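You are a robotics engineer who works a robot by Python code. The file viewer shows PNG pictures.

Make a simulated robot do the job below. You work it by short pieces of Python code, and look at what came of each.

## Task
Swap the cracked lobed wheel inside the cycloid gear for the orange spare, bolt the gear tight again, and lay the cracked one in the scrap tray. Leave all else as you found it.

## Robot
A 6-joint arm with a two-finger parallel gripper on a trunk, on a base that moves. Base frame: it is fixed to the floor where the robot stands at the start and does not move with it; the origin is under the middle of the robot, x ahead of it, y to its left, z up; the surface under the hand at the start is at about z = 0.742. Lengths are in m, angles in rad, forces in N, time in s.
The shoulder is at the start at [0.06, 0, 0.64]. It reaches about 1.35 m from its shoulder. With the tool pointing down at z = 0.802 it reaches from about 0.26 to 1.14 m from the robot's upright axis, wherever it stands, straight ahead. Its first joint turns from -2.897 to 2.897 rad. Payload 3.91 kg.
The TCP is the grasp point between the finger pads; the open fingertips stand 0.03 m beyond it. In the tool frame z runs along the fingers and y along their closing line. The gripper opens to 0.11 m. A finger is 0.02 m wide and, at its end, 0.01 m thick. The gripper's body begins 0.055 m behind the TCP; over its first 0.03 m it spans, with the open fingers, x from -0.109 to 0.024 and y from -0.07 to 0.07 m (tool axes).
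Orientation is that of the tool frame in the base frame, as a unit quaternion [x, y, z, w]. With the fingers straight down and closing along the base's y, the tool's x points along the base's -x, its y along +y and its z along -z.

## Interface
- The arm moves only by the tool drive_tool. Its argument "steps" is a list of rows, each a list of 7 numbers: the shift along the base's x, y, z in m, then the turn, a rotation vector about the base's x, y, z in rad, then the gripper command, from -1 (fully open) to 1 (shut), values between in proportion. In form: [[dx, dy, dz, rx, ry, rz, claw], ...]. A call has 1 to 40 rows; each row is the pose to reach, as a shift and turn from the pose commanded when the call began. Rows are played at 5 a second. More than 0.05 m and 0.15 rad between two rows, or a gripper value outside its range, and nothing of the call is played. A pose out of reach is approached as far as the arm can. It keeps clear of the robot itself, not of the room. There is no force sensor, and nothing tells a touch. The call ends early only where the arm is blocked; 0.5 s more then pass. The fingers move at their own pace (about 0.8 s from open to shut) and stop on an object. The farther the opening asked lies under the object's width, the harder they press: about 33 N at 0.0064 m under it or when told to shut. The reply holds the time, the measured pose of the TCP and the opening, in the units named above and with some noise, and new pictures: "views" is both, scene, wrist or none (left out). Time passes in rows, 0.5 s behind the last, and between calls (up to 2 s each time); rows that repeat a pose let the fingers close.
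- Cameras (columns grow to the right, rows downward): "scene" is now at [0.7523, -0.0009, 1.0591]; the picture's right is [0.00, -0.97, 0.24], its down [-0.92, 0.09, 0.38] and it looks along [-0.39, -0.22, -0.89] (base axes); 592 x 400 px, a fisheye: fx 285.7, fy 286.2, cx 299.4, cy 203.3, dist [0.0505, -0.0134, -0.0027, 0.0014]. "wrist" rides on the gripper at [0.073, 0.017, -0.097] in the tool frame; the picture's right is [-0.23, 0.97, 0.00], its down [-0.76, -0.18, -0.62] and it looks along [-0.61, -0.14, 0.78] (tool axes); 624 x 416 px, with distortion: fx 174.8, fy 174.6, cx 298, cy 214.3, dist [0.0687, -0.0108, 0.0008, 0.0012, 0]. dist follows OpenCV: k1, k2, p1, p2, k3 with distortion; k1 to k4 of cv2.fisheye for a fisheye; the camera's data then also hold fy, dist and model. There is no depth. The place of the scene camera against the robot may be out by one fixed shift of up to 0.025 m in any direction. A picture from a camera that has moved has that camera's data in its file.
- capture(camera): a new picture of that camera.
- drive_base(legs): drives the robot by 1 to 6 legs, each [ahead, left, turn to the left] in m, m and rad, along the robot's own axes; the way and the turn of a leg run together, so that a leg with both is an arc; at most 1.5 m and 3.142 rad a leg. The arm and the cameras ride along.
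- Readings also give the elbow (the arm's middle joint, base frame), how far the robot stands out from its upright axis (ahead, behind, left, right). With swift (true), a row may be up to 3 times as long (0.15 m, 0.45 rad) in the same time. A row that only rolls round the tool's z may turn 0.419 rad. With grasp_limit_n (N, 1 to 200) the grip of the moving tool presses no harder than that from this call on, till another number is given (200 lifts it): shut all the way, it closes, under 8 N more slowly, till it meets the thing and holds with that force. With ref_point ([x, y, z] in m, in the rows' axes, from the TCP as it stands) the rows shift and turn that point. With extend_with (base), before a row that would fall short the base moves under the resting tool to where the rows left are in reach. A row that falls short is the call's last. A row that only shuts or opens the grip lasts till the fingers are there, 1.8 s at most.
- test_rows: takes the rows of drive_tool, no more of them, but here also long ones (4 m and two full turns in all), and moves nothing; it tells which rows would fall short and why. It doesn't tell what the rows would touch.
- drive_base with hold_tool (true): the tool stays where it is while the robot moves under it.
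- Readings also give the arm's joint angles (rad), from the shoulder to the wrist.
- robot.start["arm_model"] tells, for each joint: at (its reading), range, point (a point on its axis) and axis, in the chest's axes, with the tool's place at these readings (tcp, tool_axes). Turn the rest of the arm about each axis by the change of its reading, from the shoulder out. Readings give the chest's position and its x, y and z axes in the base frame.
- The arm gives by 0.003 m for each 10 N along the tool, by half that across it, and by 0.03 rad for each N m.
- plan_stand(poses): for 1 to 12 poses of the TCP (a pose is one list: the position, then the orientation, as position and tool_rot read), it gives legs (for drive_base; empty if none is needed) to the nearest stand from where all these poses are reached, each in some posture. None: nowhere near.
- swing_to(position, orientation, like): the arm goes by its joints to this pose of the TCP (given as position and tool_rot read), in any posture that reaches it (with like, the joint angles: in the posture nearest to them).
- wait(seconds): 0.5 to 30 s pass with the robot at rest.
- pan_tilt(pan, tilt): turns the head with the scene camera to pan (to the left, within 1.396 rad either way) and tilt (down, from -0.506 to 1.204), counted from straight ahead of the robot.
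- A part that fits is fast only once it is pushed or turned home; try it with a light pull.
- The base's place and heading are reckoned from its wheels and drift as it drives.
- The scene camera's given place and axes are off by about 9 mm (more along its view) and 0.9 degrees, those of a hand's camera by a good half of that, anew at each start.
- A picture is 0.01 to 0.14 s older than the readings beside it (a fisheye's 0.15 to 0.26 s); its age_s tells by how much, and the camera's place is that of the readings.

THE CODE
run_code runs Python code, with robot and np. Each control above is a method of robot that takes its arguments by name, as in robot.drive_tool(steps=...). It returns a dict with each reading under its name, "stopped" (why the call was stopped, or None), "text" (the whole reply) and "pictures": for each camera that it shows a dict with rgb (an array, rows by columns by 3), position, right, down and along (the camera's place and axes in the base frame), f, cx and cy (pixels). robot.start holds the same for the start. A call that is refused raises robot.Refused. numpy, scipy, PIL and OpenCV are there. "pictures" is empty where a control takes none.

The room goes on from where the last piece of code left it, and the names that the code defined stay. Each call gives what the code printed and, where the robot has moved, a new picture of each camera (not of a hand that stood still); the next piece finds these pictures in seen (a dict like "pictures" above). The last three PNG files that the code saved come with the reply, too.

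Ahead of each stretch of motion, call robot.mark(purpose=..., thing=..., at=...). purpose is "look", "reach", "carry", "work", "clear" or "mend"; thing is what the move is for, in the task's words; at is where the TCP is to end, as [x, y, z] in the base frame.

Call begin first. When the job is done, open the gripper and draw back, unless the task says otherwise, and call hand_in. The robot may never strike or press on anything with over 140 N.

Request:
begin()

```text
The code runs in /workdir/runs/start0.
t: 0.0
position: [0.6948, 0.0298, 1.053]
tool_rot: [0.0, 1.0, 0.0, -0.001]
gripper_width: 0.1098
joint angles: [-0.047, 0.063, 0.0, 1.534, 0.0, 1.543, 0.047]
elbow: [0.1424, 0.0027, 1.2298]
robot x, y, heading: [-0.0008, 0.0012, 0.003]
stands out: [0.809, 0.305, 0.305, 0.305]
chest position: [0.0628, 0.0002, 0.6401]
chest axes: [[1.0, 0.0, -0.0033], [0.0, 1.0, -0.0001], [0.0033, 0.0001, 1.0]]
head pan, tilt: [-0.241, 0.403]
at 0 s; pictures: scene, wrist
```

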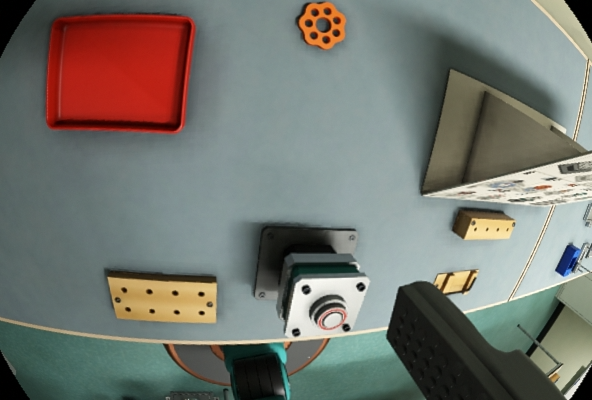

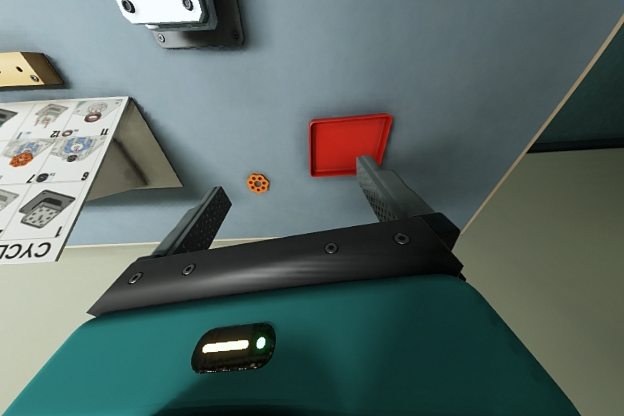

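```python
import pprint
s=robot.start
for k,v in s.items():
    if k=='pictures':
        for c,p in v.items():
            print(c,{kk:(vv if kk!='rgb' else vv.shape) for kk,vv in p.items()})
    else: print(k, pprint.pformat(v))
from PIL import Image
for c,p in s['pictures'].items():
    im=Image.fromarray(p['rgb']); im.resize((im.width*3,im.height*3),Image.LANCZOS).save(c+'0.png')
print([m for m in dir(robot) if not m.startswith('_')])
```

```text
stopped None
text ('t: 0.0\n'
 'position: [0.6948, 0.0298, 1.053]\n'
 'tool_rot: [0.0, 1.0, 0.0, -0.001]\n'
 'gripper_width: 0.1098\n'
 'joint angles: [-0.047, 0.063, 0.0, 1.534, 0.0, 1.543, 0.047]\n'
 'elbow: [0.1424, 0.0027, 1.2298]\n'
 'robot x, y, heading: [-0.0008, 0.0012, 0.003]\n'
 'stands out: [0.809, 0.305, 0.305, 0.305]\n'
 'chest position: [0.0628, 0.0002, 0.6401]\n'
 'chest axes: [[1.0, 0.0, -0.0033], [0.0, 1.0, -0.0001], [0.0033, 0.0001, '
 '1.0]]\n'
 'head pan, tilt: [-0.241, 0.403]')
t 0.0
position [0.6948, 0.0298, 1.053]
tool_rot [0.0, 1.0, 0.0, -0.001]
gripper_width 0.1098
joint angles [-0.047, 0.063, 0.0, 1.534, 0.0, 1.543, 0.047]
elbow [0.1424, 0.0027, 1.2298]
robot x, y, heading [-0.0008, 0.0012, 0.003]
stands out [0.809, 0.305, 0.305, 0.305]
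chest position [0.0628, 0.0002, 0.6401]
chest axes [[1.0, 0.0, -0.0033], [0.0, 1.0, -0.0001], [0.0033, 0.0001, 1.0]]
head pan, tilt [-0.241, 0.403]
scene {'position': array([ 7.5230e-01, -9.0000e-04,  1.0591e+00]), 'right': array([ 3.000e-04, -9.711e-01,  2.388e-01]), 'down': array([-0.9193,  0.0937,  0.3821]), 'along': array([-0.3935, -0.2197, -0.8927]), 'f': 285.7, 'cx': 299.4, 'cy': 203.3, 'fy': 286.2, 'dist': array([ 0.0505, -0.0134, -0.0027,  0.0014]), 'model': 'fisheye', 'age_s': 0.242, 'rgb': (400, 592, 3)}
wrist {'position': array([0.6201, 0.0461, 1.149 ]), 'right': array([ 0.2282,  0.9736, -0.0013]), 'down': array([ 0.7624, -0.1778,  0.6222]), 'along': array([ 0.6055, -0.143 , -0.7829]), 'f': 174.8, 'cx': 298.0, 'cy': 214.3, 'fy': 174.6, 'dist': array([ 0.0687, -0.0108,  0.0008,  0.0012,  0.    ]), 'model': 'radial', 'age_s': 0.028, 'rgb': (416, 624, 3)}
arm_model {'at': [-0.0466, 0.06213, 0.0, 1.53502, -0.00017, 1.54217, 0.04643],
 'axis': [[0.0033, 0.0001, -1.0],
          [-0.0465, 0.9989, 0.0],
          [0.0, 0.0, 0.0],
          [-0.0465, 0.9989, 0.0],
          [0.9987, 0.0465, -0.023],
          [-0.0465, 0.9989, -0.0002],
          [0.0056, 0.0001, -1.0]],
 'point': [[-0.0016, -0.0001, -0.1493],
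           [-0.0021, -0.0001, 0.0007],
           [0.0083, 0.0004, 0.1783],
           [0.0788, 0.0037, 0.5898],
           [0.2547, 0.0119, 0.632],
           [0.6263, 0.0292, 0.6234],
           [0.6267, 0.0292, 0.5534]],
 'range': [[-2.86234, 2.86234],
           [-1.46608, 2.05949],
           [0.0, 0.0],
           [0.03491, 2.56563],
           [-2.86234, 2.86234],
           [-2.00713, 2.00713],
           [-3.00197, 3.00197]],
 'slides': [False, False, False, False, False, False, False],
 'tcp': [0.6275, 0.0293, 0.4184],
 'tool_axes': [[-1.0, -0.0001, -0.0056],
               [-0.0001, 1.0, 0.0001],
               [0.0056, 0.0001, -1.0]]}
['Refused', 'start']
at 0 s; pictures: scene0.png, wrist0.png
```

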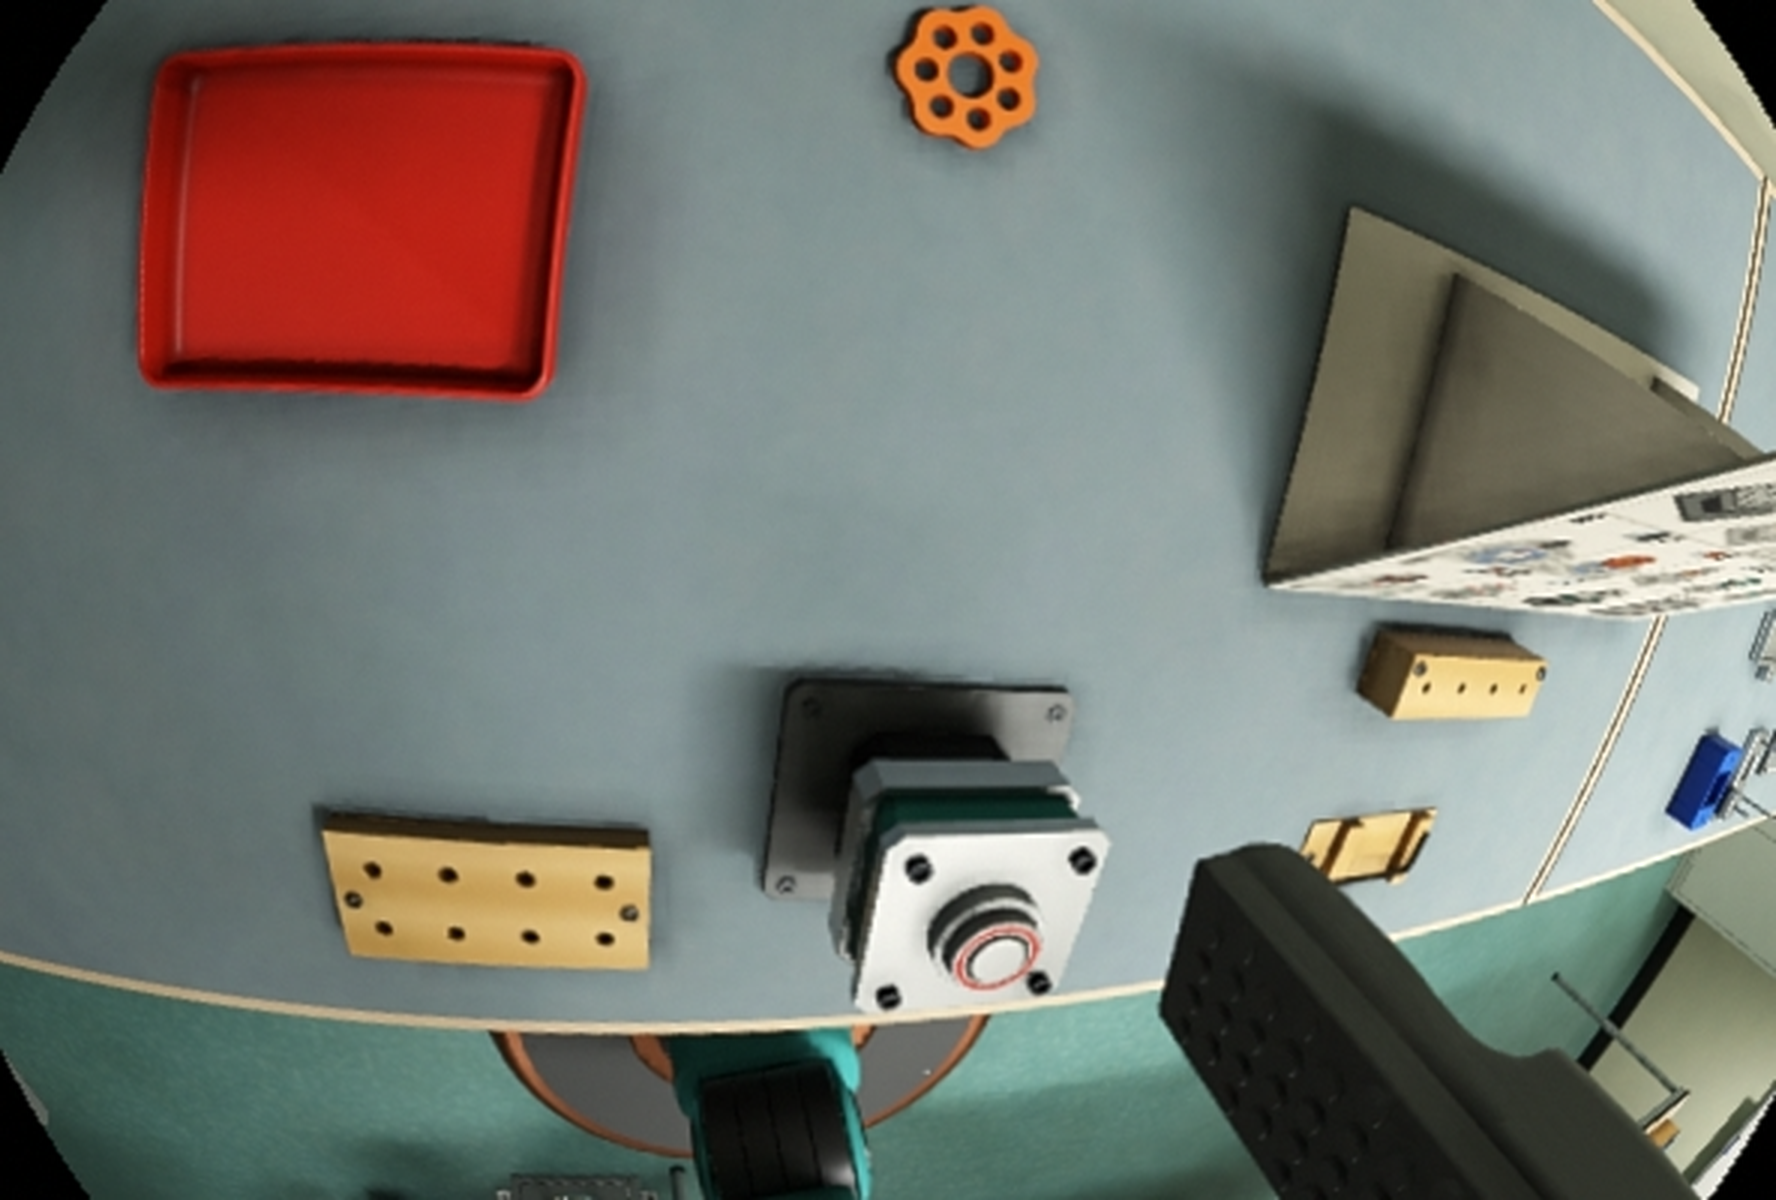

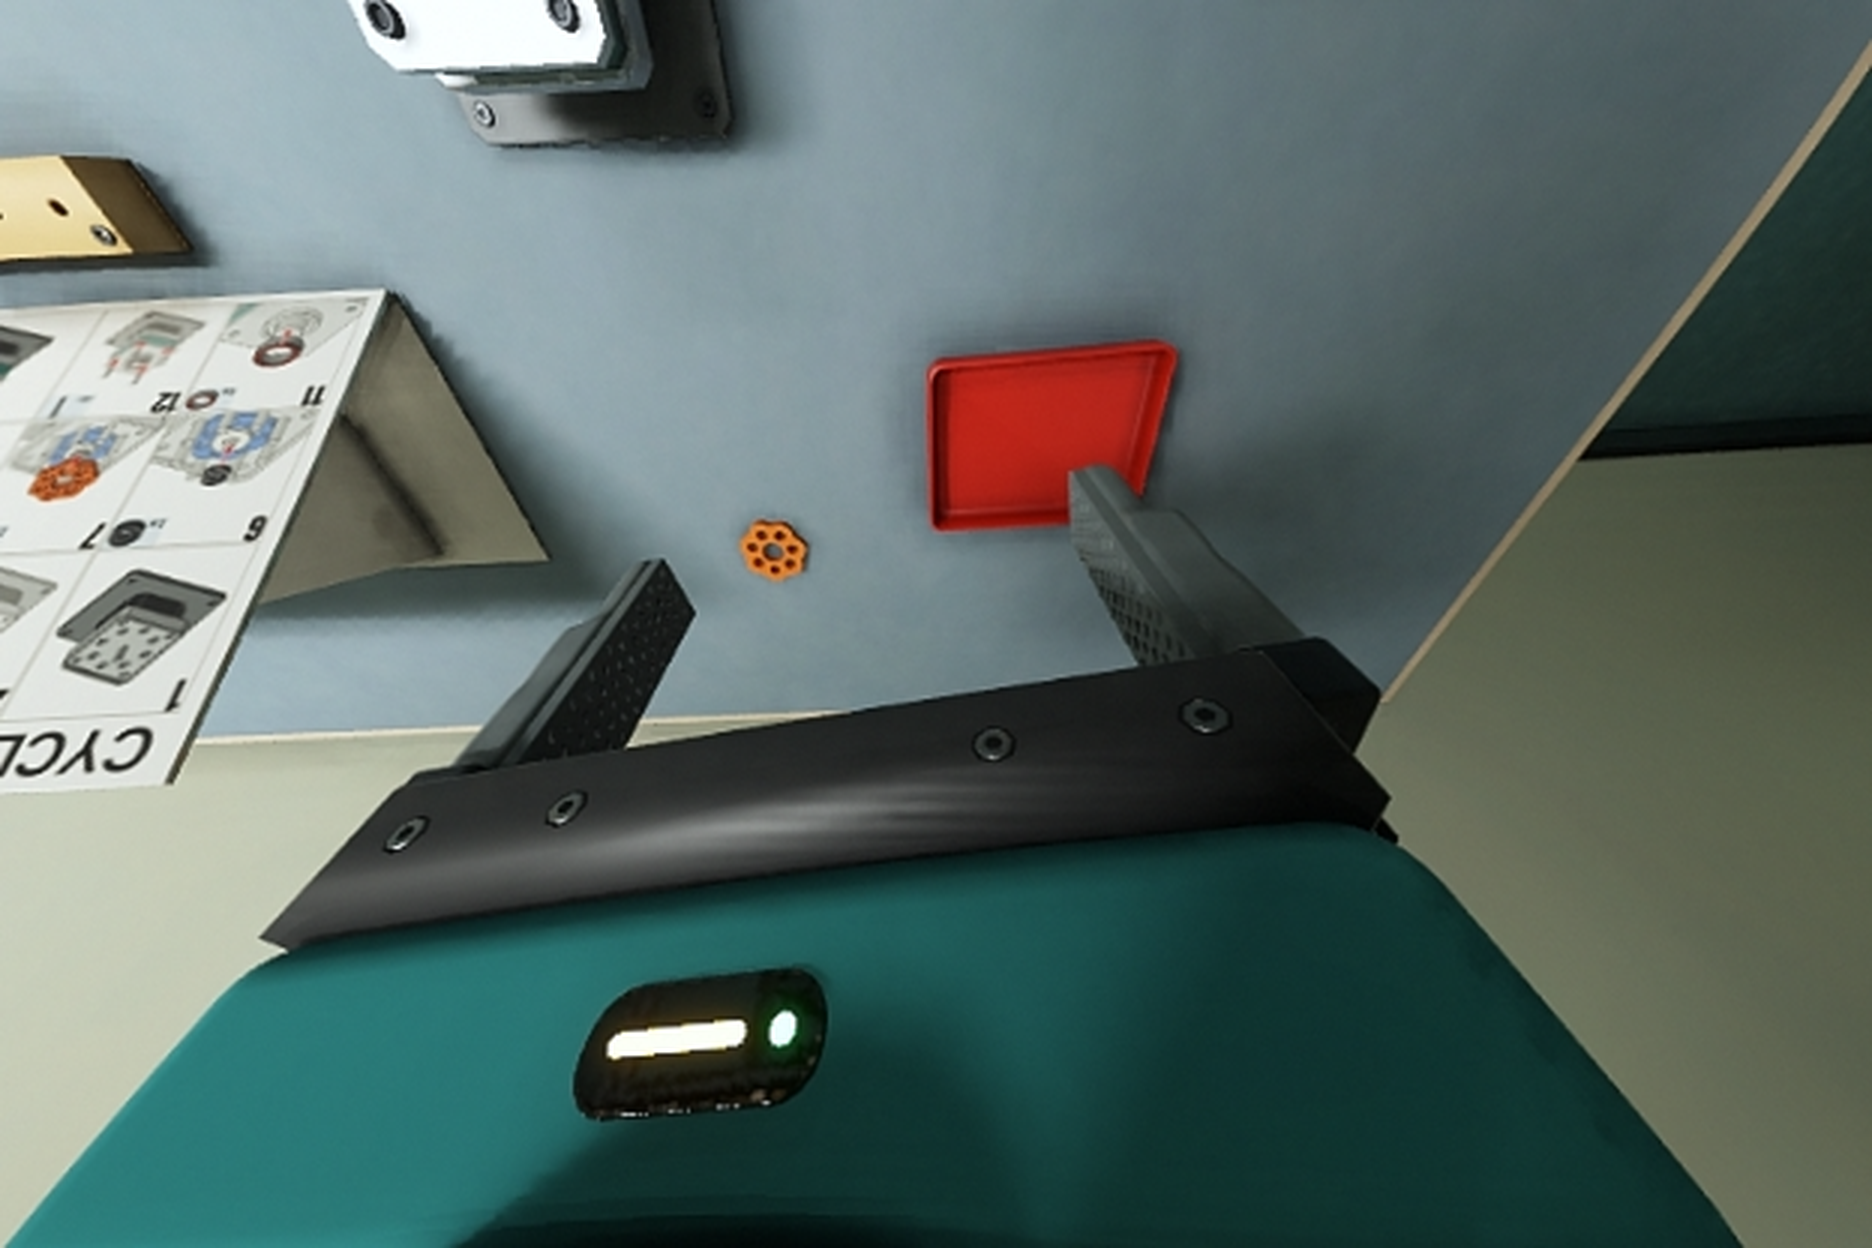

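```python
import cv2
from scipy.spatial.transform import Rotation as Rot
np.set_printoptions(precision=4,suppress=True,linewidth=150)
def Kof(p): return np.array([[p['f'],0,p['cx']],[0,p.get('fy',p['f']),p['cy']],[0,0,1.]])
def Rof(p):
    R=np.array([p['right'],p['down'],p['along']],float).T
    u,_,vt=np.linalg.svd(R); return u@vt
def rays(p,uv):
    uv=np.asarray(uv,float).reshape(-1,1,2)
    if p['model']=='fisheye': n=cv2.fisheye.undistortPoints(uv,Kof(p),np.array(p['dist'],float))
    else: n=cv2.undistortPointsIter(uv,Kof(p),np.array(p['dist'],float),None,None,(3,100,1e-10))
    n=n.reshape(-1,2); d=np.c_[n,np.ones(len(n))]@Rof(p).T
    return d/np.linalg.norm(d,axis=1)[:,None]
def onz(p,uv,z):
    d=rays(p,uv); o=np.array(p['position']); t=(z-o[2])/d[:,2]
    return o+d*t[:,None]
def proj(p,X):
    X=np.asarray(X,float).reshape(-1,3); c=(X-np.array(p['position']))@Rof(p)
    k=np.array(p['dist'],float)
    if p['model']=='fisheye':
        r=np.hypot(c[:,0],c[:,1]); th=np.arctan2(r,c[:,2])
        td=th*(1+k[0]*th**2+k[1]*th**4+k[2]*th**6+k[3]*th**8); s=td/np.maximum(r,1e-12)
        x=c[:,0]*s;y=c[:,1]*s
    else:
        a=c[:,0]/c[:,2];b=c[:,1]/c[:,2];r2=a*a+b*b
        g=1+k[0]*r2+k[1]*r2**2+k[4]*r2**3
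        x=a*g+2*k[2]*a*b+k[3]*(r2+2*a*a); y=b*g+k[2]*(r2+2*b*b)+2*k[3]*a*b
    return np.c_[p['f']*x+p['cx'],p.get('fy',p['f'])*y+p['cy']]
def tri(ps,uvs):
    A=np.zeros((3,3));b=np.zeros(3)
    for p,uv in zip(ps,uvs):
        d=rays(p,uv)[0];M=np.eye(3)-np.outer(d,d);A+=M;b+=M@np.array(p['position'])
    X=np.linalg.solve(A,b)
    return X,[proj(p,X)[0]-np.array(uv) for p,uv in zip(ps,uvs)]
def big(p,name,box=None,k=3):
    im=Image.fromarray(p['rgb'])
    if box: im=im.crop(box)
    im.resize((int(im.width*k),int(im.height*k)),Image.LANCZOS).save(name)
S0=s['pictures']['scene'];W0=s['pictures']['wrist']
f3=lambda u,v:((u+.5)/3-.5,(v+.5)/3-.5)
print('spare',tri([S0,W0],[f3(968,75),f3(773,550)]))
print('bolt -y +x',tri([S0,W0],[f3(1083,860),f3(383,18)]))
print('bolt +y +x',tri([S0,W0],[f3(918,868),f3(563,10)]))
print('base screw',tri([S0,W0],[f3(1056,712),f3(483,114)]))
print('base screw',tri([S0,W0],[f3(811,707),f3(707,103)]))
print('block screw',tri([S0,W0],[f3(1420,668),f3(104,235)]))
print('card corner',tri([S0,W0],[f3(1266,584),f3(386,290)]))
print('card corner',tri([S0,W0],[f3(1352,208),f3(549,560)]))
print(onz(S0,[f3(*a) for a in [(160,55),(583,55),(545,398),(143,385),(325,828),(650,830),(648,968),(352,955),(1315,822),(1436,810),(1400,882),(1700,780),(700,1030)]],0.745))
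```

```text
spare (array([ 0.8351, -0.125 ,  0.6882]), [array([1.848 , 0.3815]), array([ 0.84  , -0.1245])])
bolt -y +x (array([ 0.5186, -0.1442,  0.8072]), [array([1.0208, 0.1379]), array([ 1.1873, -0.154 ])])
bolt +y +x (array([ 0.532 , -0.0713,  0.8087]), [array([1.0012, 0.1584]), array([ 1.0428, -0.0313])])
base screw (array([ 0.5288, -0.1755,  0.7038]), [array([1.4833, 0.2092]), array([ 1.4899, -0.1788])])
base screw (array([ 0.5521, -0.0467,  0.7084]), [array([1.6338, 0.3204]), array([1.4326, 0.0638])])
block screw (array([ 0.5333, -0.418 ,  0.7273]), [array([1.0371, 0.0316]), array([ 1.237 , -0.5163])])
card corner (array([ 0.5865, -0.3052,  0.6955]), [array([1.2109, 0.0735]), array([ 1.0713, -0.3741])])
card corner (array([ 0.7959, -0.3377,  0.6922]), [array([ 0.6695, -0.0565]), array([ 0.335 , -0.2399])])
[[ 0.8588  0.1956  0.745 ]
 [ 0.8298  0.0323  0.745 ]
 [ 0.7097  0.0521  0.745 ]
 [ 0.7362  0.2152  0.745 ]
 [ 0.5355  0.1859  0.745 ]
 [ 0.5199  0.0356  0.745 ]
 [ 0.4341  0.0504  0.745 ]
 [ 0.4575  0.2004  0.745 ]
 [ 0.4489 -0.3371  0.745 ]
 [ 0.428  -0.4552  0.745 ]
 [ 0.3678 -0.444   0.745 ]
 [ 0.3289 -0.9563  0.745 ]
 [ 0.3819  0.0313  0.745 ]]
at 0 s; pictures: none, as the robot has not moved
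```

```python
LOG=[]
def keep(r,tag=''):
    LOG.append(dict(tag=tag,r=r)); 
    print(len(LOG)-1,tag,'t',r.get('t'),'pos',r.get('position'),'rot',r.get('tool_rot'),'w',r.get('gripper_width'),'stopped',r.get('stopped'))
    return r
keep(s,'start')
robot.mark(purpose='look',thing='bench and tools',at=[0.6948,0.0298,1.053])
r=keep(robot.pan_tilt(pan=-0.95,tilt=0.35),'pan')
print(r['text'])
p=r['pictures']['scene'];print({k:v for k,v in p.items() if k!='rgb'})
big(p,'a.png')
```

```text
0 start t 0.0 pos [0.6948, 0.0298, 1.053] rot [0.0, 1.0, 0.0, -0.001] w 0.1098 stopped None
1 pan t 1.5 pos [0.6949, 0.0299, 1.0527] rot [0.0, 1.0, 0.0, -0.001] w 0.1098 stopped None
t: 1.5
position: [0.6949, 0.0299, 1.0527]
tool_rot: [0.0, 1.0, 0.0, -0.001]
gripper_width: 0.1098
joint angles: [-0.047, 0.063, 0.0, 1.534, 0.0, 1.543, 0.047]
elbow: [0.1424, 0.0027, 1.2298]
robot x, y, heading: [-0.0008, 0.0012, 0.003]
stands out: [0.811, 0.305, 0.305, 0.305]
chest position: [0.0628, 0.0002, 0.6401]
chest axes: [[1.0, 0.0, -0.0033], [0.0, 1.0, -0.0001], [0.0033, 0.0001, 1.0]]
head pan, tilt: [-0.951, 0.351]
{'position': array([ 0.7594, -0.075 ,  1.1077]), 'right': array([ 0.0017, -0.581 ,  0.8139]), 'down': array([-0.9389,  0.2792,  0.2012]), 'along': array([-0.3441, -0.7646, -0.545 ]), 'f': 285.7, 'cx': 299.4, 'cy': 203.3, 'fy': 286.2, 'dist': array([ 0.0505, -0.0134, -0.0027,  0.0014]), 'model': 'fisheye', 'age_s': 0.243}
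at 1 s; pictures: scene, wrist, a.png
```

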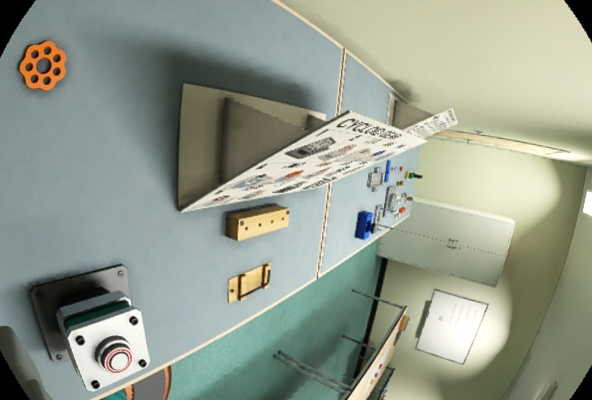

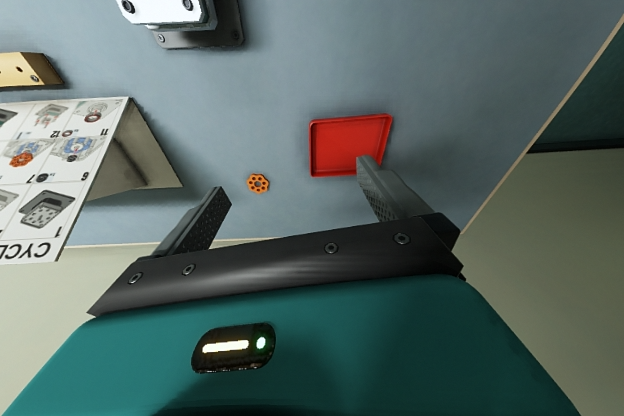

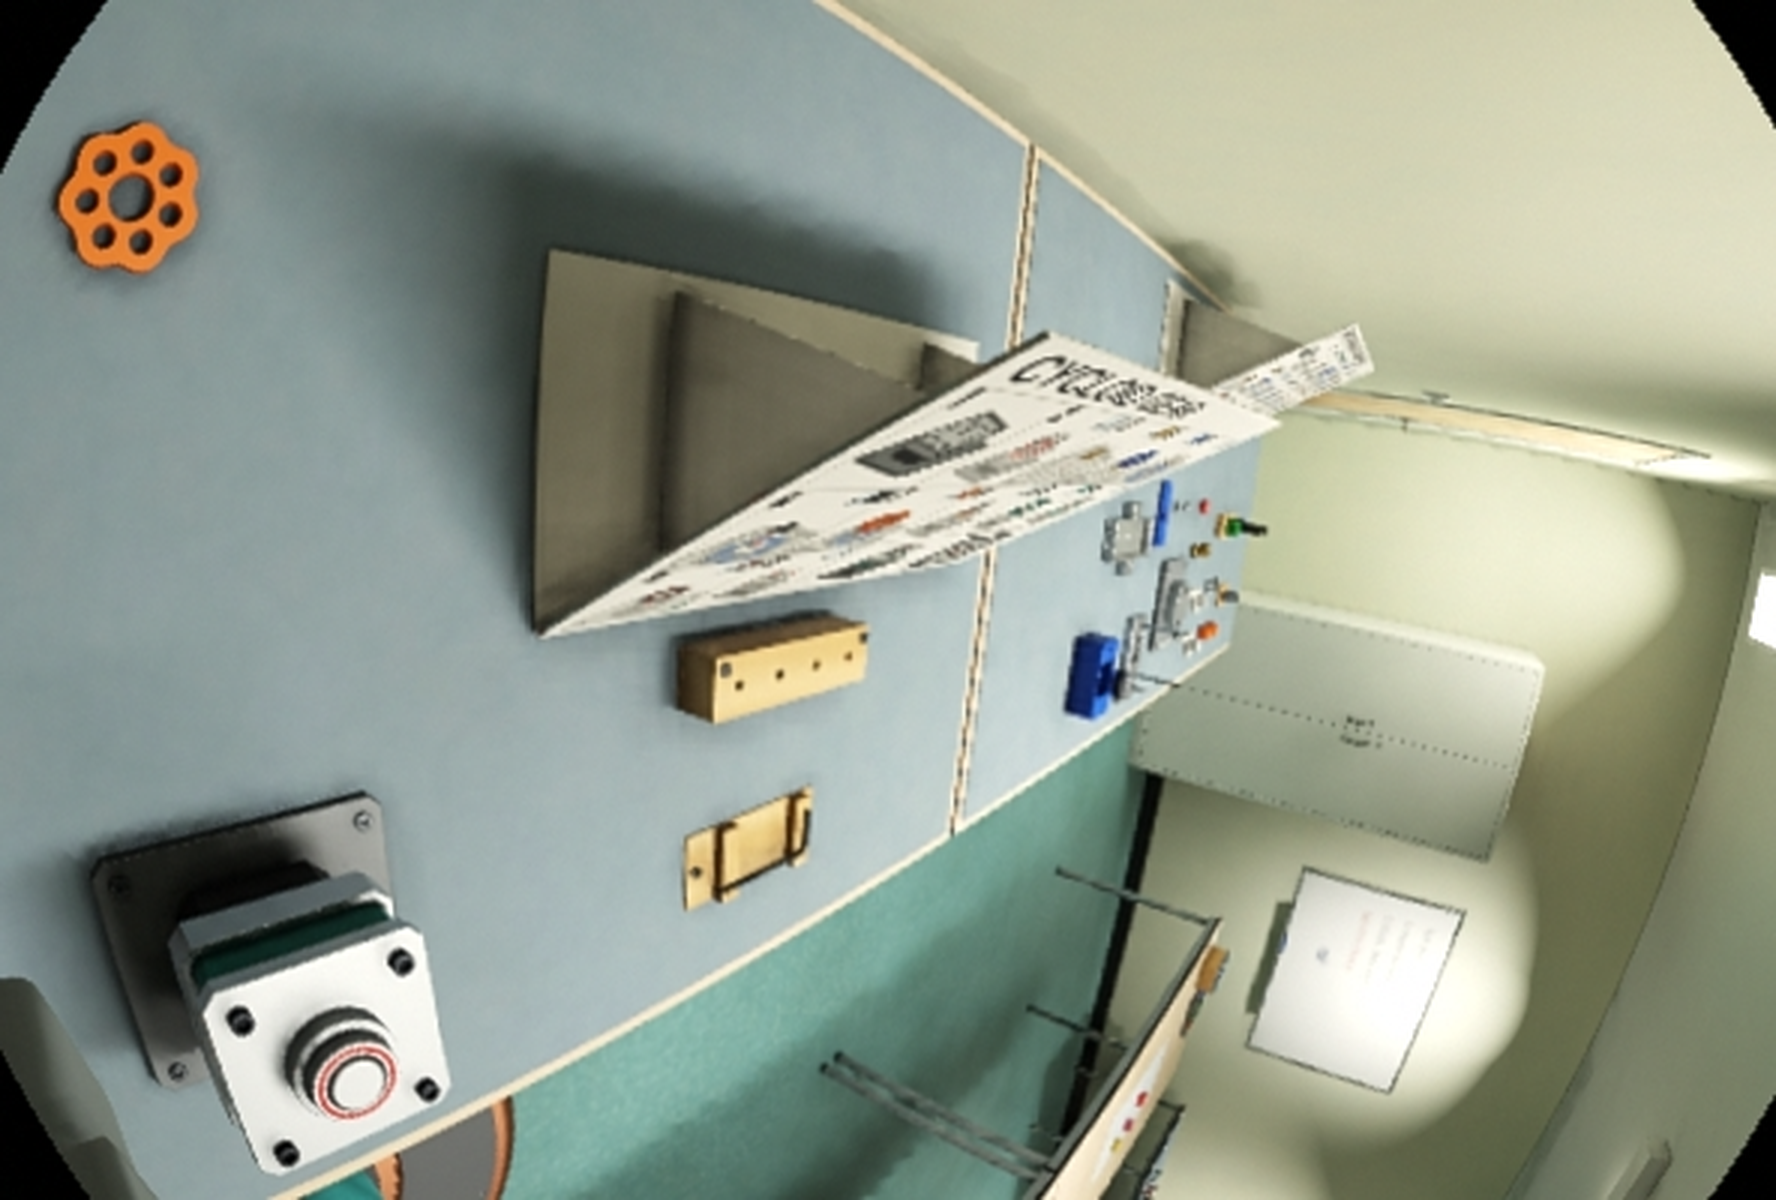

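```python
S1=p
print('card top',tri([S1,W0],[f3(1047,333),f3(175,785)]))
print('card corner',tri([S0,S1,W0],[f3(1266,584),f3(537,636),f3(386,290)]))
print('card corner',tri([S0,S1],[f3(1266,584),f3(537,636)]))
print('spare',tri([S0,S1],[f3(968,75),f3(131,198)]))
print('spare',tri([W0,S1],[f3(773,550),f3(131,198)]))
print('bolt',tri([S0,S1],[f3(1083,860),f3(401,962)]))
print('bolt',tri([S0,S1],[f3(918,868),f3(240,1020)]))
print('bolt',tri([S0,S1],[f3(888,997),f3(286,1153)]))
print('bolt',tri([S0,S1],[f3(1039,983),f3(428,1089)]))
print('key',onz(S1,[f3(725,895),f3(800,855),f3(806,812),f3(696,872)],0.72))
print('cradle screw',tri([S0,S1],[f3(1310,857),f3(696,872)]))
big(S1,'a.png',(200,240,300,320),10)
```

```text
card top (array([ 0.7522, -0.327 ,  0.9851]), [array([-0.3785, -0.0539]), array([-0.3893,  0.2002])])
card corner (array([ 0.5874, -0.3034,  0.6966]), [array([ 0.8182, -0.1396]), array([0.9527, 0.5332]), array([1.8744, 0.0261])])
card corner (array([ 0.5878, -0.3021,  0.6959]), [array([ 0.0308, -0.4506]), array([0.0826, 0.4428])])
spare (array([ 0.8344, -0.1208,  0.6934]), [array([-0.0101, -0.0743]), array([0.0145, 0.0755])])
spare (array([ 0.8319, -0.122 ,  0.6984]), [array([0.7892, 0.3968]), array([1.3553, 1.1724])])
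bolt (array([ 0.5152, -0.146 ,  0.8014]), [array([ 0.1255, -0.8242]), array([0.1701, 0.836 ])])
bolt (array([ 0.5265, -0.0727,  0.8002]), [array([ 0.1884, -0.9924]), array([0.187 , 1.0354])])
bolt (array([ 0.4536, -0.0595,  0.8015]), [array([ 0.2364, -0.9499]), array([0.1816, 1.0006])])
bolt (array([ 0.4399, -0.1337,  0.7997]), [array([ 0.2068, -1.0078]), array([0.2102, 1.0324])])
key [[ 0.3592 -0.4007  0.72  ]
 [ 0.348  -0.4832  0.72  ]
 [ 0.3841 -0.4933  0.72  ]
 [ 0.3944 -0.3772  0.72  ]]
cradle screw (array([ 0.3665, -0.3989,  0.6923]), [array([ 0.0783, -0.6197]), array([0.1365, 0.5956])])
at 1 s; pictures: a.png
```

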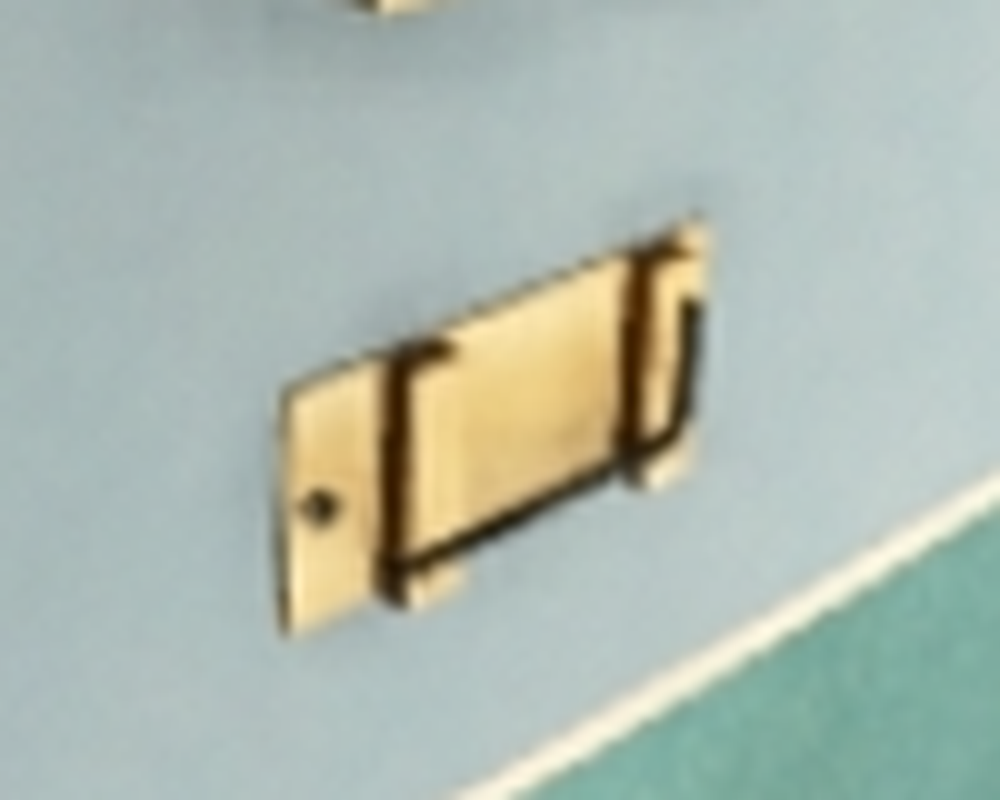

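```python
from scipy.spatial.transform import Slerp
R0=Rot.from_quat([0,1,0,0])
def Rz(a): return Rot.from_rotvec([0,0,a])
def down(yaw): return Rz(yaw)*R0
CMD=dict(p=np.array([0.6948,0.0298,1.053]),R=Rot.from_quat([0,1,0,-0.001]),c=-1.0)
def claw(w): return float(np.clip(1-w/0.055,-1,1))
def plan(wps,v=0.042,w=0.13,ease=True):
    # wps: list of (pos,Rot,claw[,v]) ; returns list of absolute (pos,Rot,claw)
    out=[];p,R,c=CMD['p'],CMD['R'],CMD['c']
    for i,wp in enumerate(wps):
        p2=p if wp[0] is None else np.array(wp[0],float);R2=R if wp[1] is None else wp[1];c2=c if wp[2] is None else wp[2]
        vv=wp[3] if len(wp)>3 else v
        ww=wp[4] if len(wp)>4 else w
        rv=(R2*R.inv()).as_rotvec()
        n=max(1,int(np.ceil(max(np.linalg.norm(p2-p)/vv,np.linalg.norm(rv)/ww)-1e-6)))
        for k in range(1,n+1):
            t=k/n; out.append((p+(p2-p)*t,Rot.from_rotvec(rv*t)*R,c+(c2-c)*t))
        p,R,c=p2,R2,c2
    return out
def torows(path):
    rows=[];prev=np.zeros(3)
    for p,R,c in path:
        rv=(R*CMD['R'].inv()).as_rotvec();a=np.linalg.norm(rv)
        if a>1e-9:
            cands=[rv*(1+2*np.pi*k/a) for k in(-1,0,1)]
            rv=min(cands,key=lambda x:np.linalg.norm(x-prev))
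        prev=rv; rows.append([float(x) for x in np.r_[p-CMD['p'],rv,np.clip(c,-1,1)]])
    return rows
def play(path,tag='',views='both',**kw):
    while path:
        part,path=path[:40],path[40:]
        a=dict(steps=torows(part),**kw)
        if not path and views: a['views']=views
        r=robot.drive_tool(**a)
        CMD['p'],CMD['R'],CMD['c']=part[-1]
        if r['stopped']:
            print('STOPPED',r['text']);break
    keep(r,tag)
    print('   err',np.array(r['position'])-CMD['p'],(Rot.from_quat(r['tool_rot'])*CMD['R'].inv()).as_rotvec(),'q',r['joint angles'])
    LOG[-1]['cmd']=dict(CMD)
    return r
def go(wps,tag='',views='both',v=0.042,w=0.13,**kw): return play(plan(wps,v,w),tag,views,**kw)
def test(wps,v=0.042,w=0.13):
    path=plan(wps,v,w)
    if len(path)>40: path=[path[i] for i in np.unique(np.linspace(0,len(path)-1,40).round().astype(int))]
    r=robot.test_rows(steps=torows(path)); print(r['text'] if isinstance(r,dict) else r)
wp=[([0.33,-0.49,0.93],down(np.radians(81)),claw(0.05))]
test(wp)
robot.mark(purpose='reach',thing='hex key',at=[0.33,-0.49,0.93])
r=go(wp,'above key')
print(r['text'])
for c,p in r['pictures'].items(): print({k:v for k,v in p.items() if k!='rgb'})
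big(r['pictures']['scene'],'a.png');big(r['pictures']['wrist'],'b.png')
```

```text
every row is in reach
2 above key t 5.3 pos [0.3286, -0.4891, 0.9278] rot [-0.649, 0.761, 0.001, 0.001] w 0.0498 stopped None
   err [-0.0014  0.0009 -0.0022] [ 0.0028 -0.0002 -0.0015] q [1.072, -0.049, 0.0, 1.885, 0.003, 1.307, -2.484]
t: 5.3
position: [0.3286, -0.4891, 0.9278]
tool_rot: [-0.649, 0.761, 0.001, 0.001]
gripper_width: 0.0498
joint angles: [1.072, -0.049, 0.0, 1.885, 0.003, 1.307, -2.484]
elbow: [0.0655, -0.0148, 1.236]
joints allow a turn about the tool's z of: [5.411, -0.524]
robot x, y, heading: [-0.0008, 0.0012, 0.003]
stands out: [0.44, 0.305, 0.305, 0.588]
chest position: [0.062, -0.0012, 0.6399]
chest axes: [[1.0, 0.0001, -0.0018], [-0.0001, 1.0, 0.0016], [0.0018, -0.0016, 1.0]]
head pan, tilt: [-0.951, 0.351]
{'position': array([ 0.4427, -0.4431,  0.9842]), 'right': array([ 0.5736, -0.0951,  0.8136]), 'down': array([-0.4245, -0.884 ,  0.1959]), 'along': array([ 0.7006, -0.4577, -0.5474]), 'f': 285.7, 'cx': 299.4, 'cy': 203.3, 'fy': 286.2, 'dist': array([ 0.0505, -0.0134, -0.0027,  0.0014]), 'model': 'fisheye', 'age_s': 0.229}
{'position': array([ 0.2988, -0.56  ,  1.0254]), 'right': array([-0.9254,  0.3792,  0.0019]), 'down': array([0.2971, 0.7218, 0.6252]), 'along': array([ 0.2356,  0.5791, -0.7805]), 'f': 174.8, 'cx': 298.0, 'cy': 214.3, 'fy': 174.6, 'dist': array([ 0.0687, -0.0108,  0.0008,  0.0012,  0.    ]), 'model': 'radial', 'age_s': 0.015}
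at 5 s; pictures: scene, wrist, a.png, b.png
```

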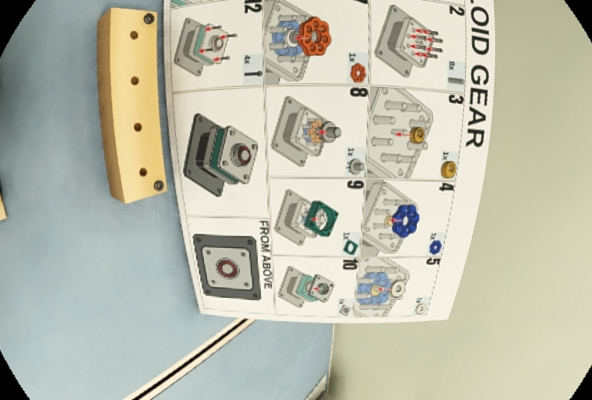

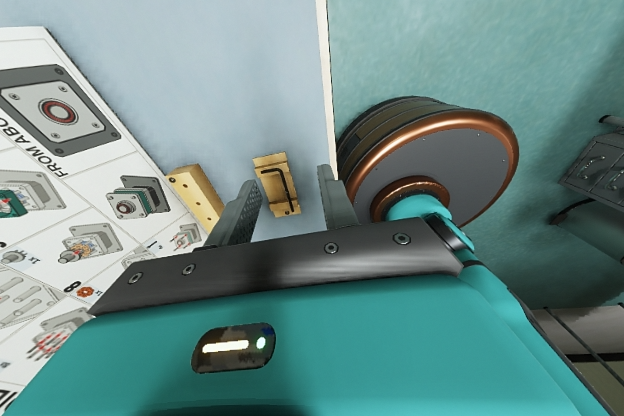

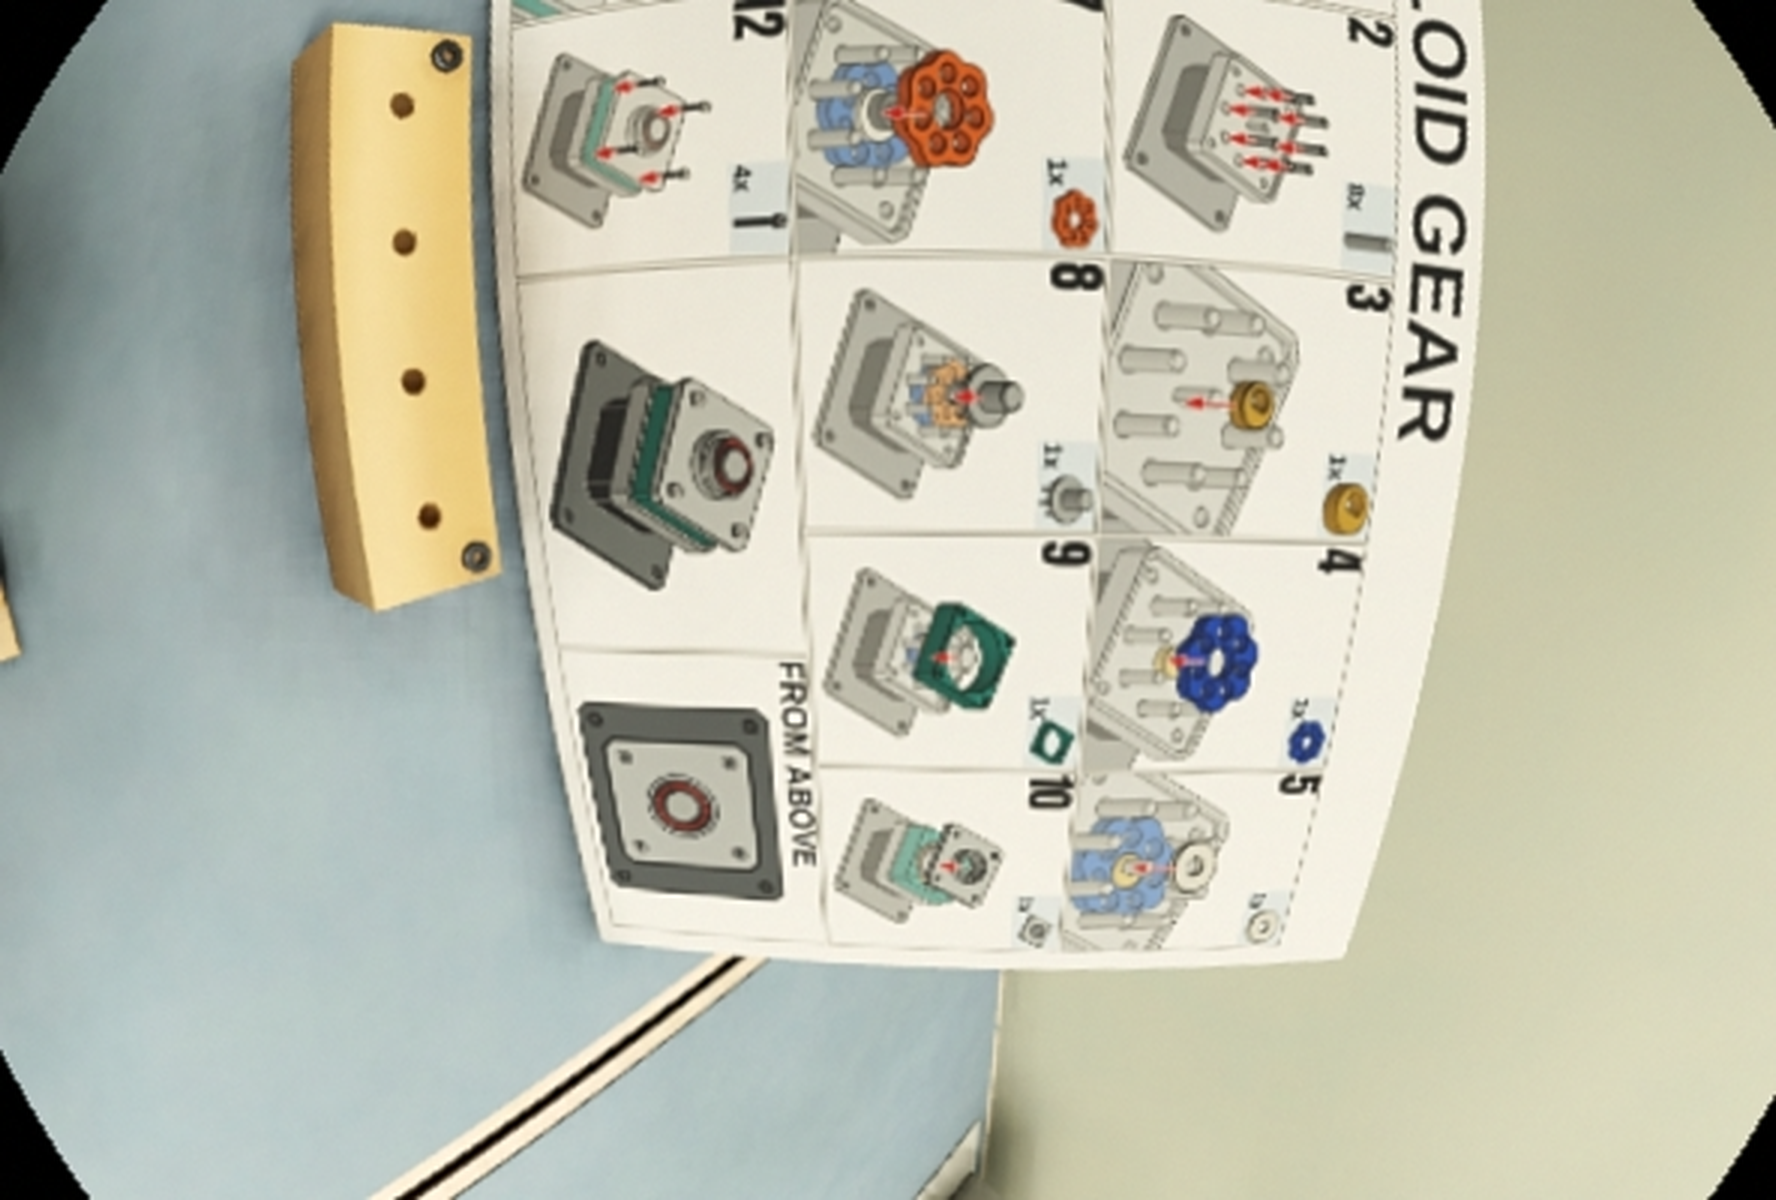

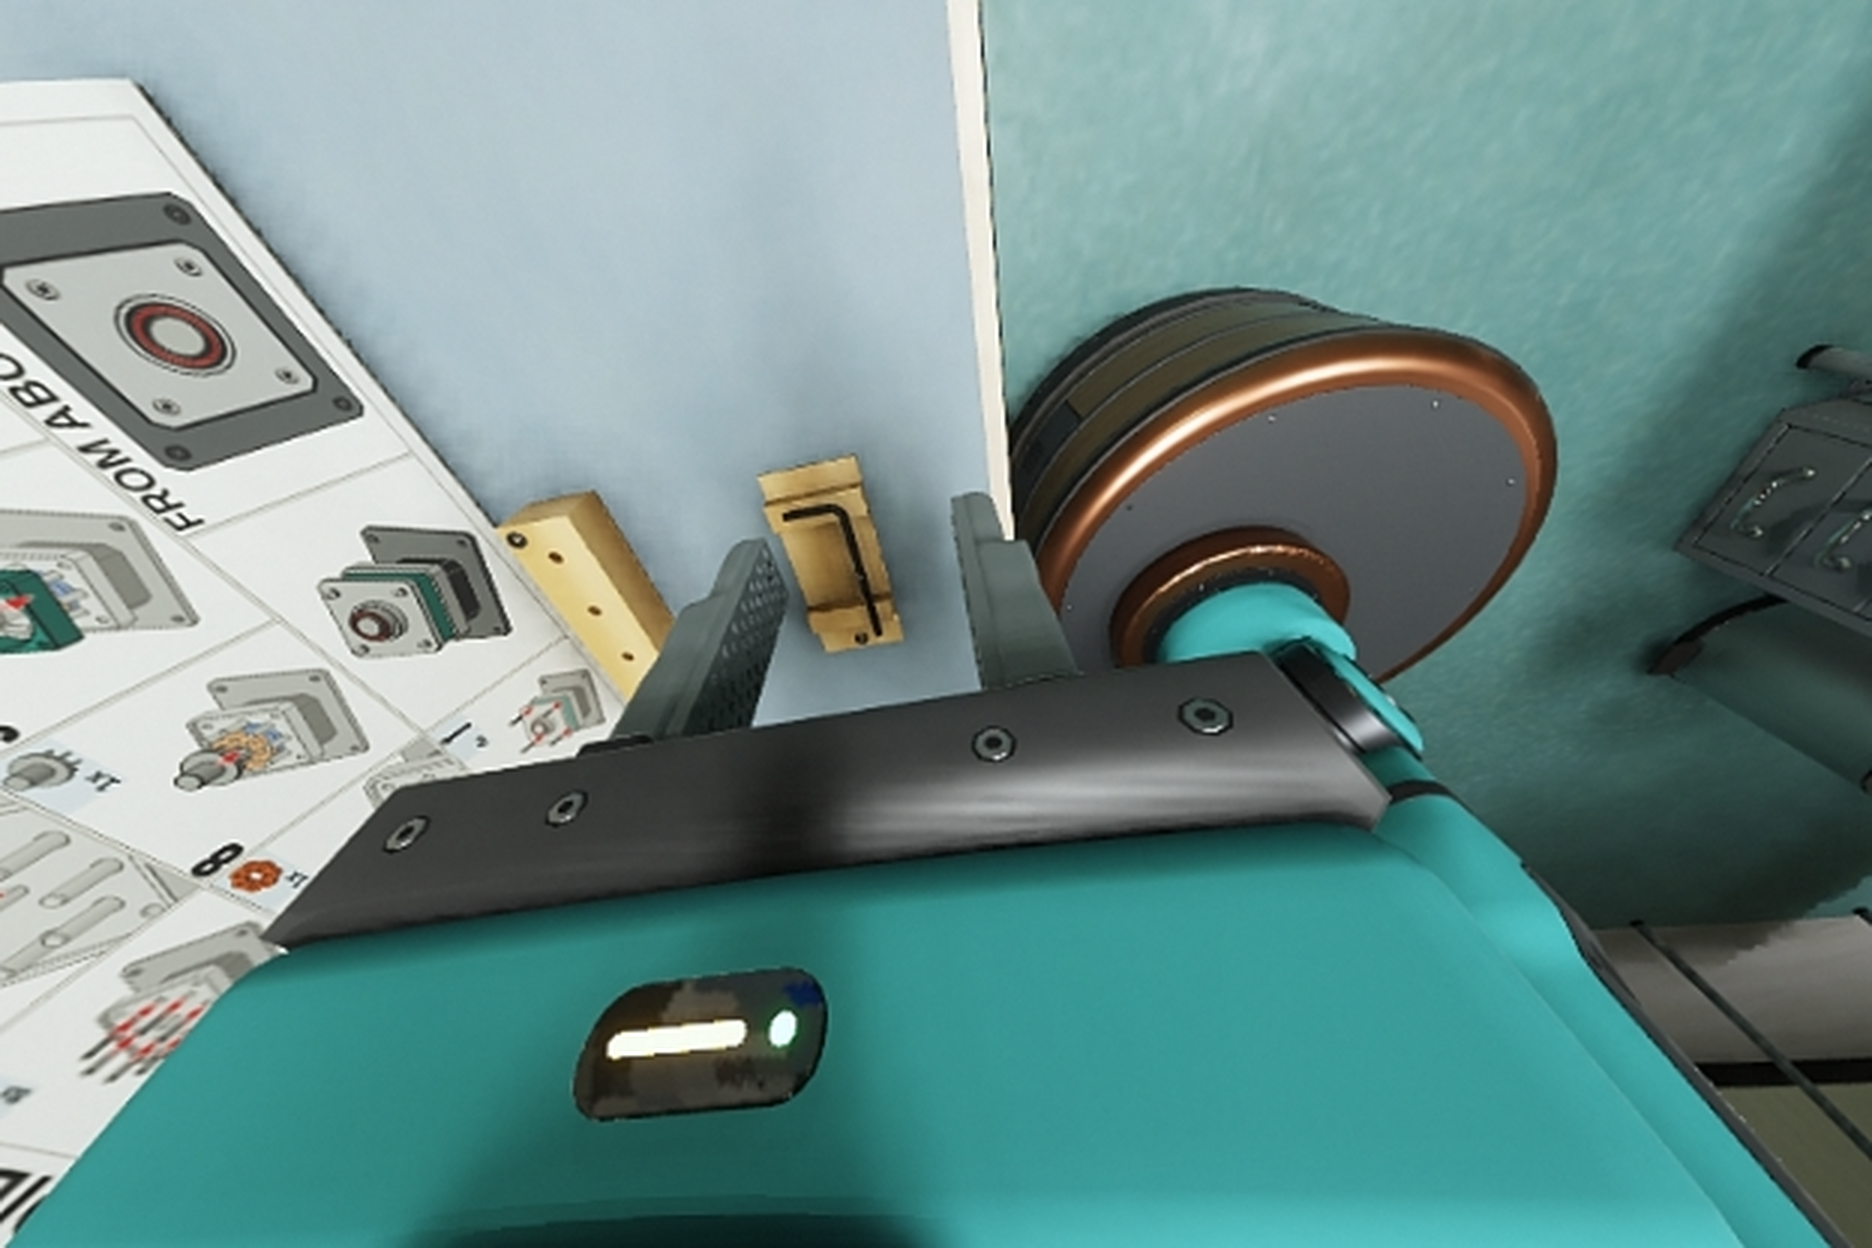

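```python
S2=r['pictures']['scene'];W2=r['pictures']['wrist']
def avg(cam,n=6):
    ps=[robot.capture(camera=cam) for _ in range(n)]
    ps=[q['pictures'][cam] for q in ps]
    o=dict(ps[-1]);o['rgb']=np.mean([q['rgb'].astype(float) for q in ps],0).round().astype(np.uint8)
    for k in('position','right','down','along'): o[k]=np.mean([q[k] for q in ps],0)
    o['all']=ps
    return o
c=robot.capture(camera='scene');print({k:v for k,v in c.items() if k not in('pictures',)})
S2=avg('scene');W2=avg('wrist')
print([q['position'] for q in S2['all']])
robot.mark(purpose='look',thing='guide card',at=[0.33,-0.49,0.93])
r=keep(robot.pan_tilt(pan=-0.85,tilt=-0.15),'pan')
S3=avg('scene')
big(S3,'a.png')
print({k:v for k,v in S3.items() if k not in('rgb','all')})
```

```text
{'stopped': None, 'text': 'taken', 'taken': ''}
[array([ 0.4427, -0.4431,  0.9842]), array([ 0.4427, -0.4431,  0.9842]), array([ 0.4427, -0.4431,  0.9842]), array([ 0.4427, -0.4431,  0.9842]), array([ 0.4427, -0.4431,  0.9842]), array([ 0.4427, -0.4431,  0.9842])]
3 pan t 6.6 pos [0.3289, -0.4892, 0.9276] rot [-0.65, 0.76, 0.003, -0.001] w 0.0498 stopped None
{'position': array([ 0.4408, -0.3777,  0.9773]), 'right': array([ 0.6551, -0.1053,  0.7482]), 'down': array([-0.0455, -0.9939, -0.1001]), 'along': array([ 0.7542,  0.0316, -0.6559]), 'f': 285.7, 'cx': 299.4, 'cy': 203.3, 'fy': 286.2, 'dist': array([ 0.0505, -0.0134, -0.0027,  0.0014]), 'model': 'fisheye', 'age_s': 0.224}
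at 7 s; pictures: scene, wrist, a.png
```

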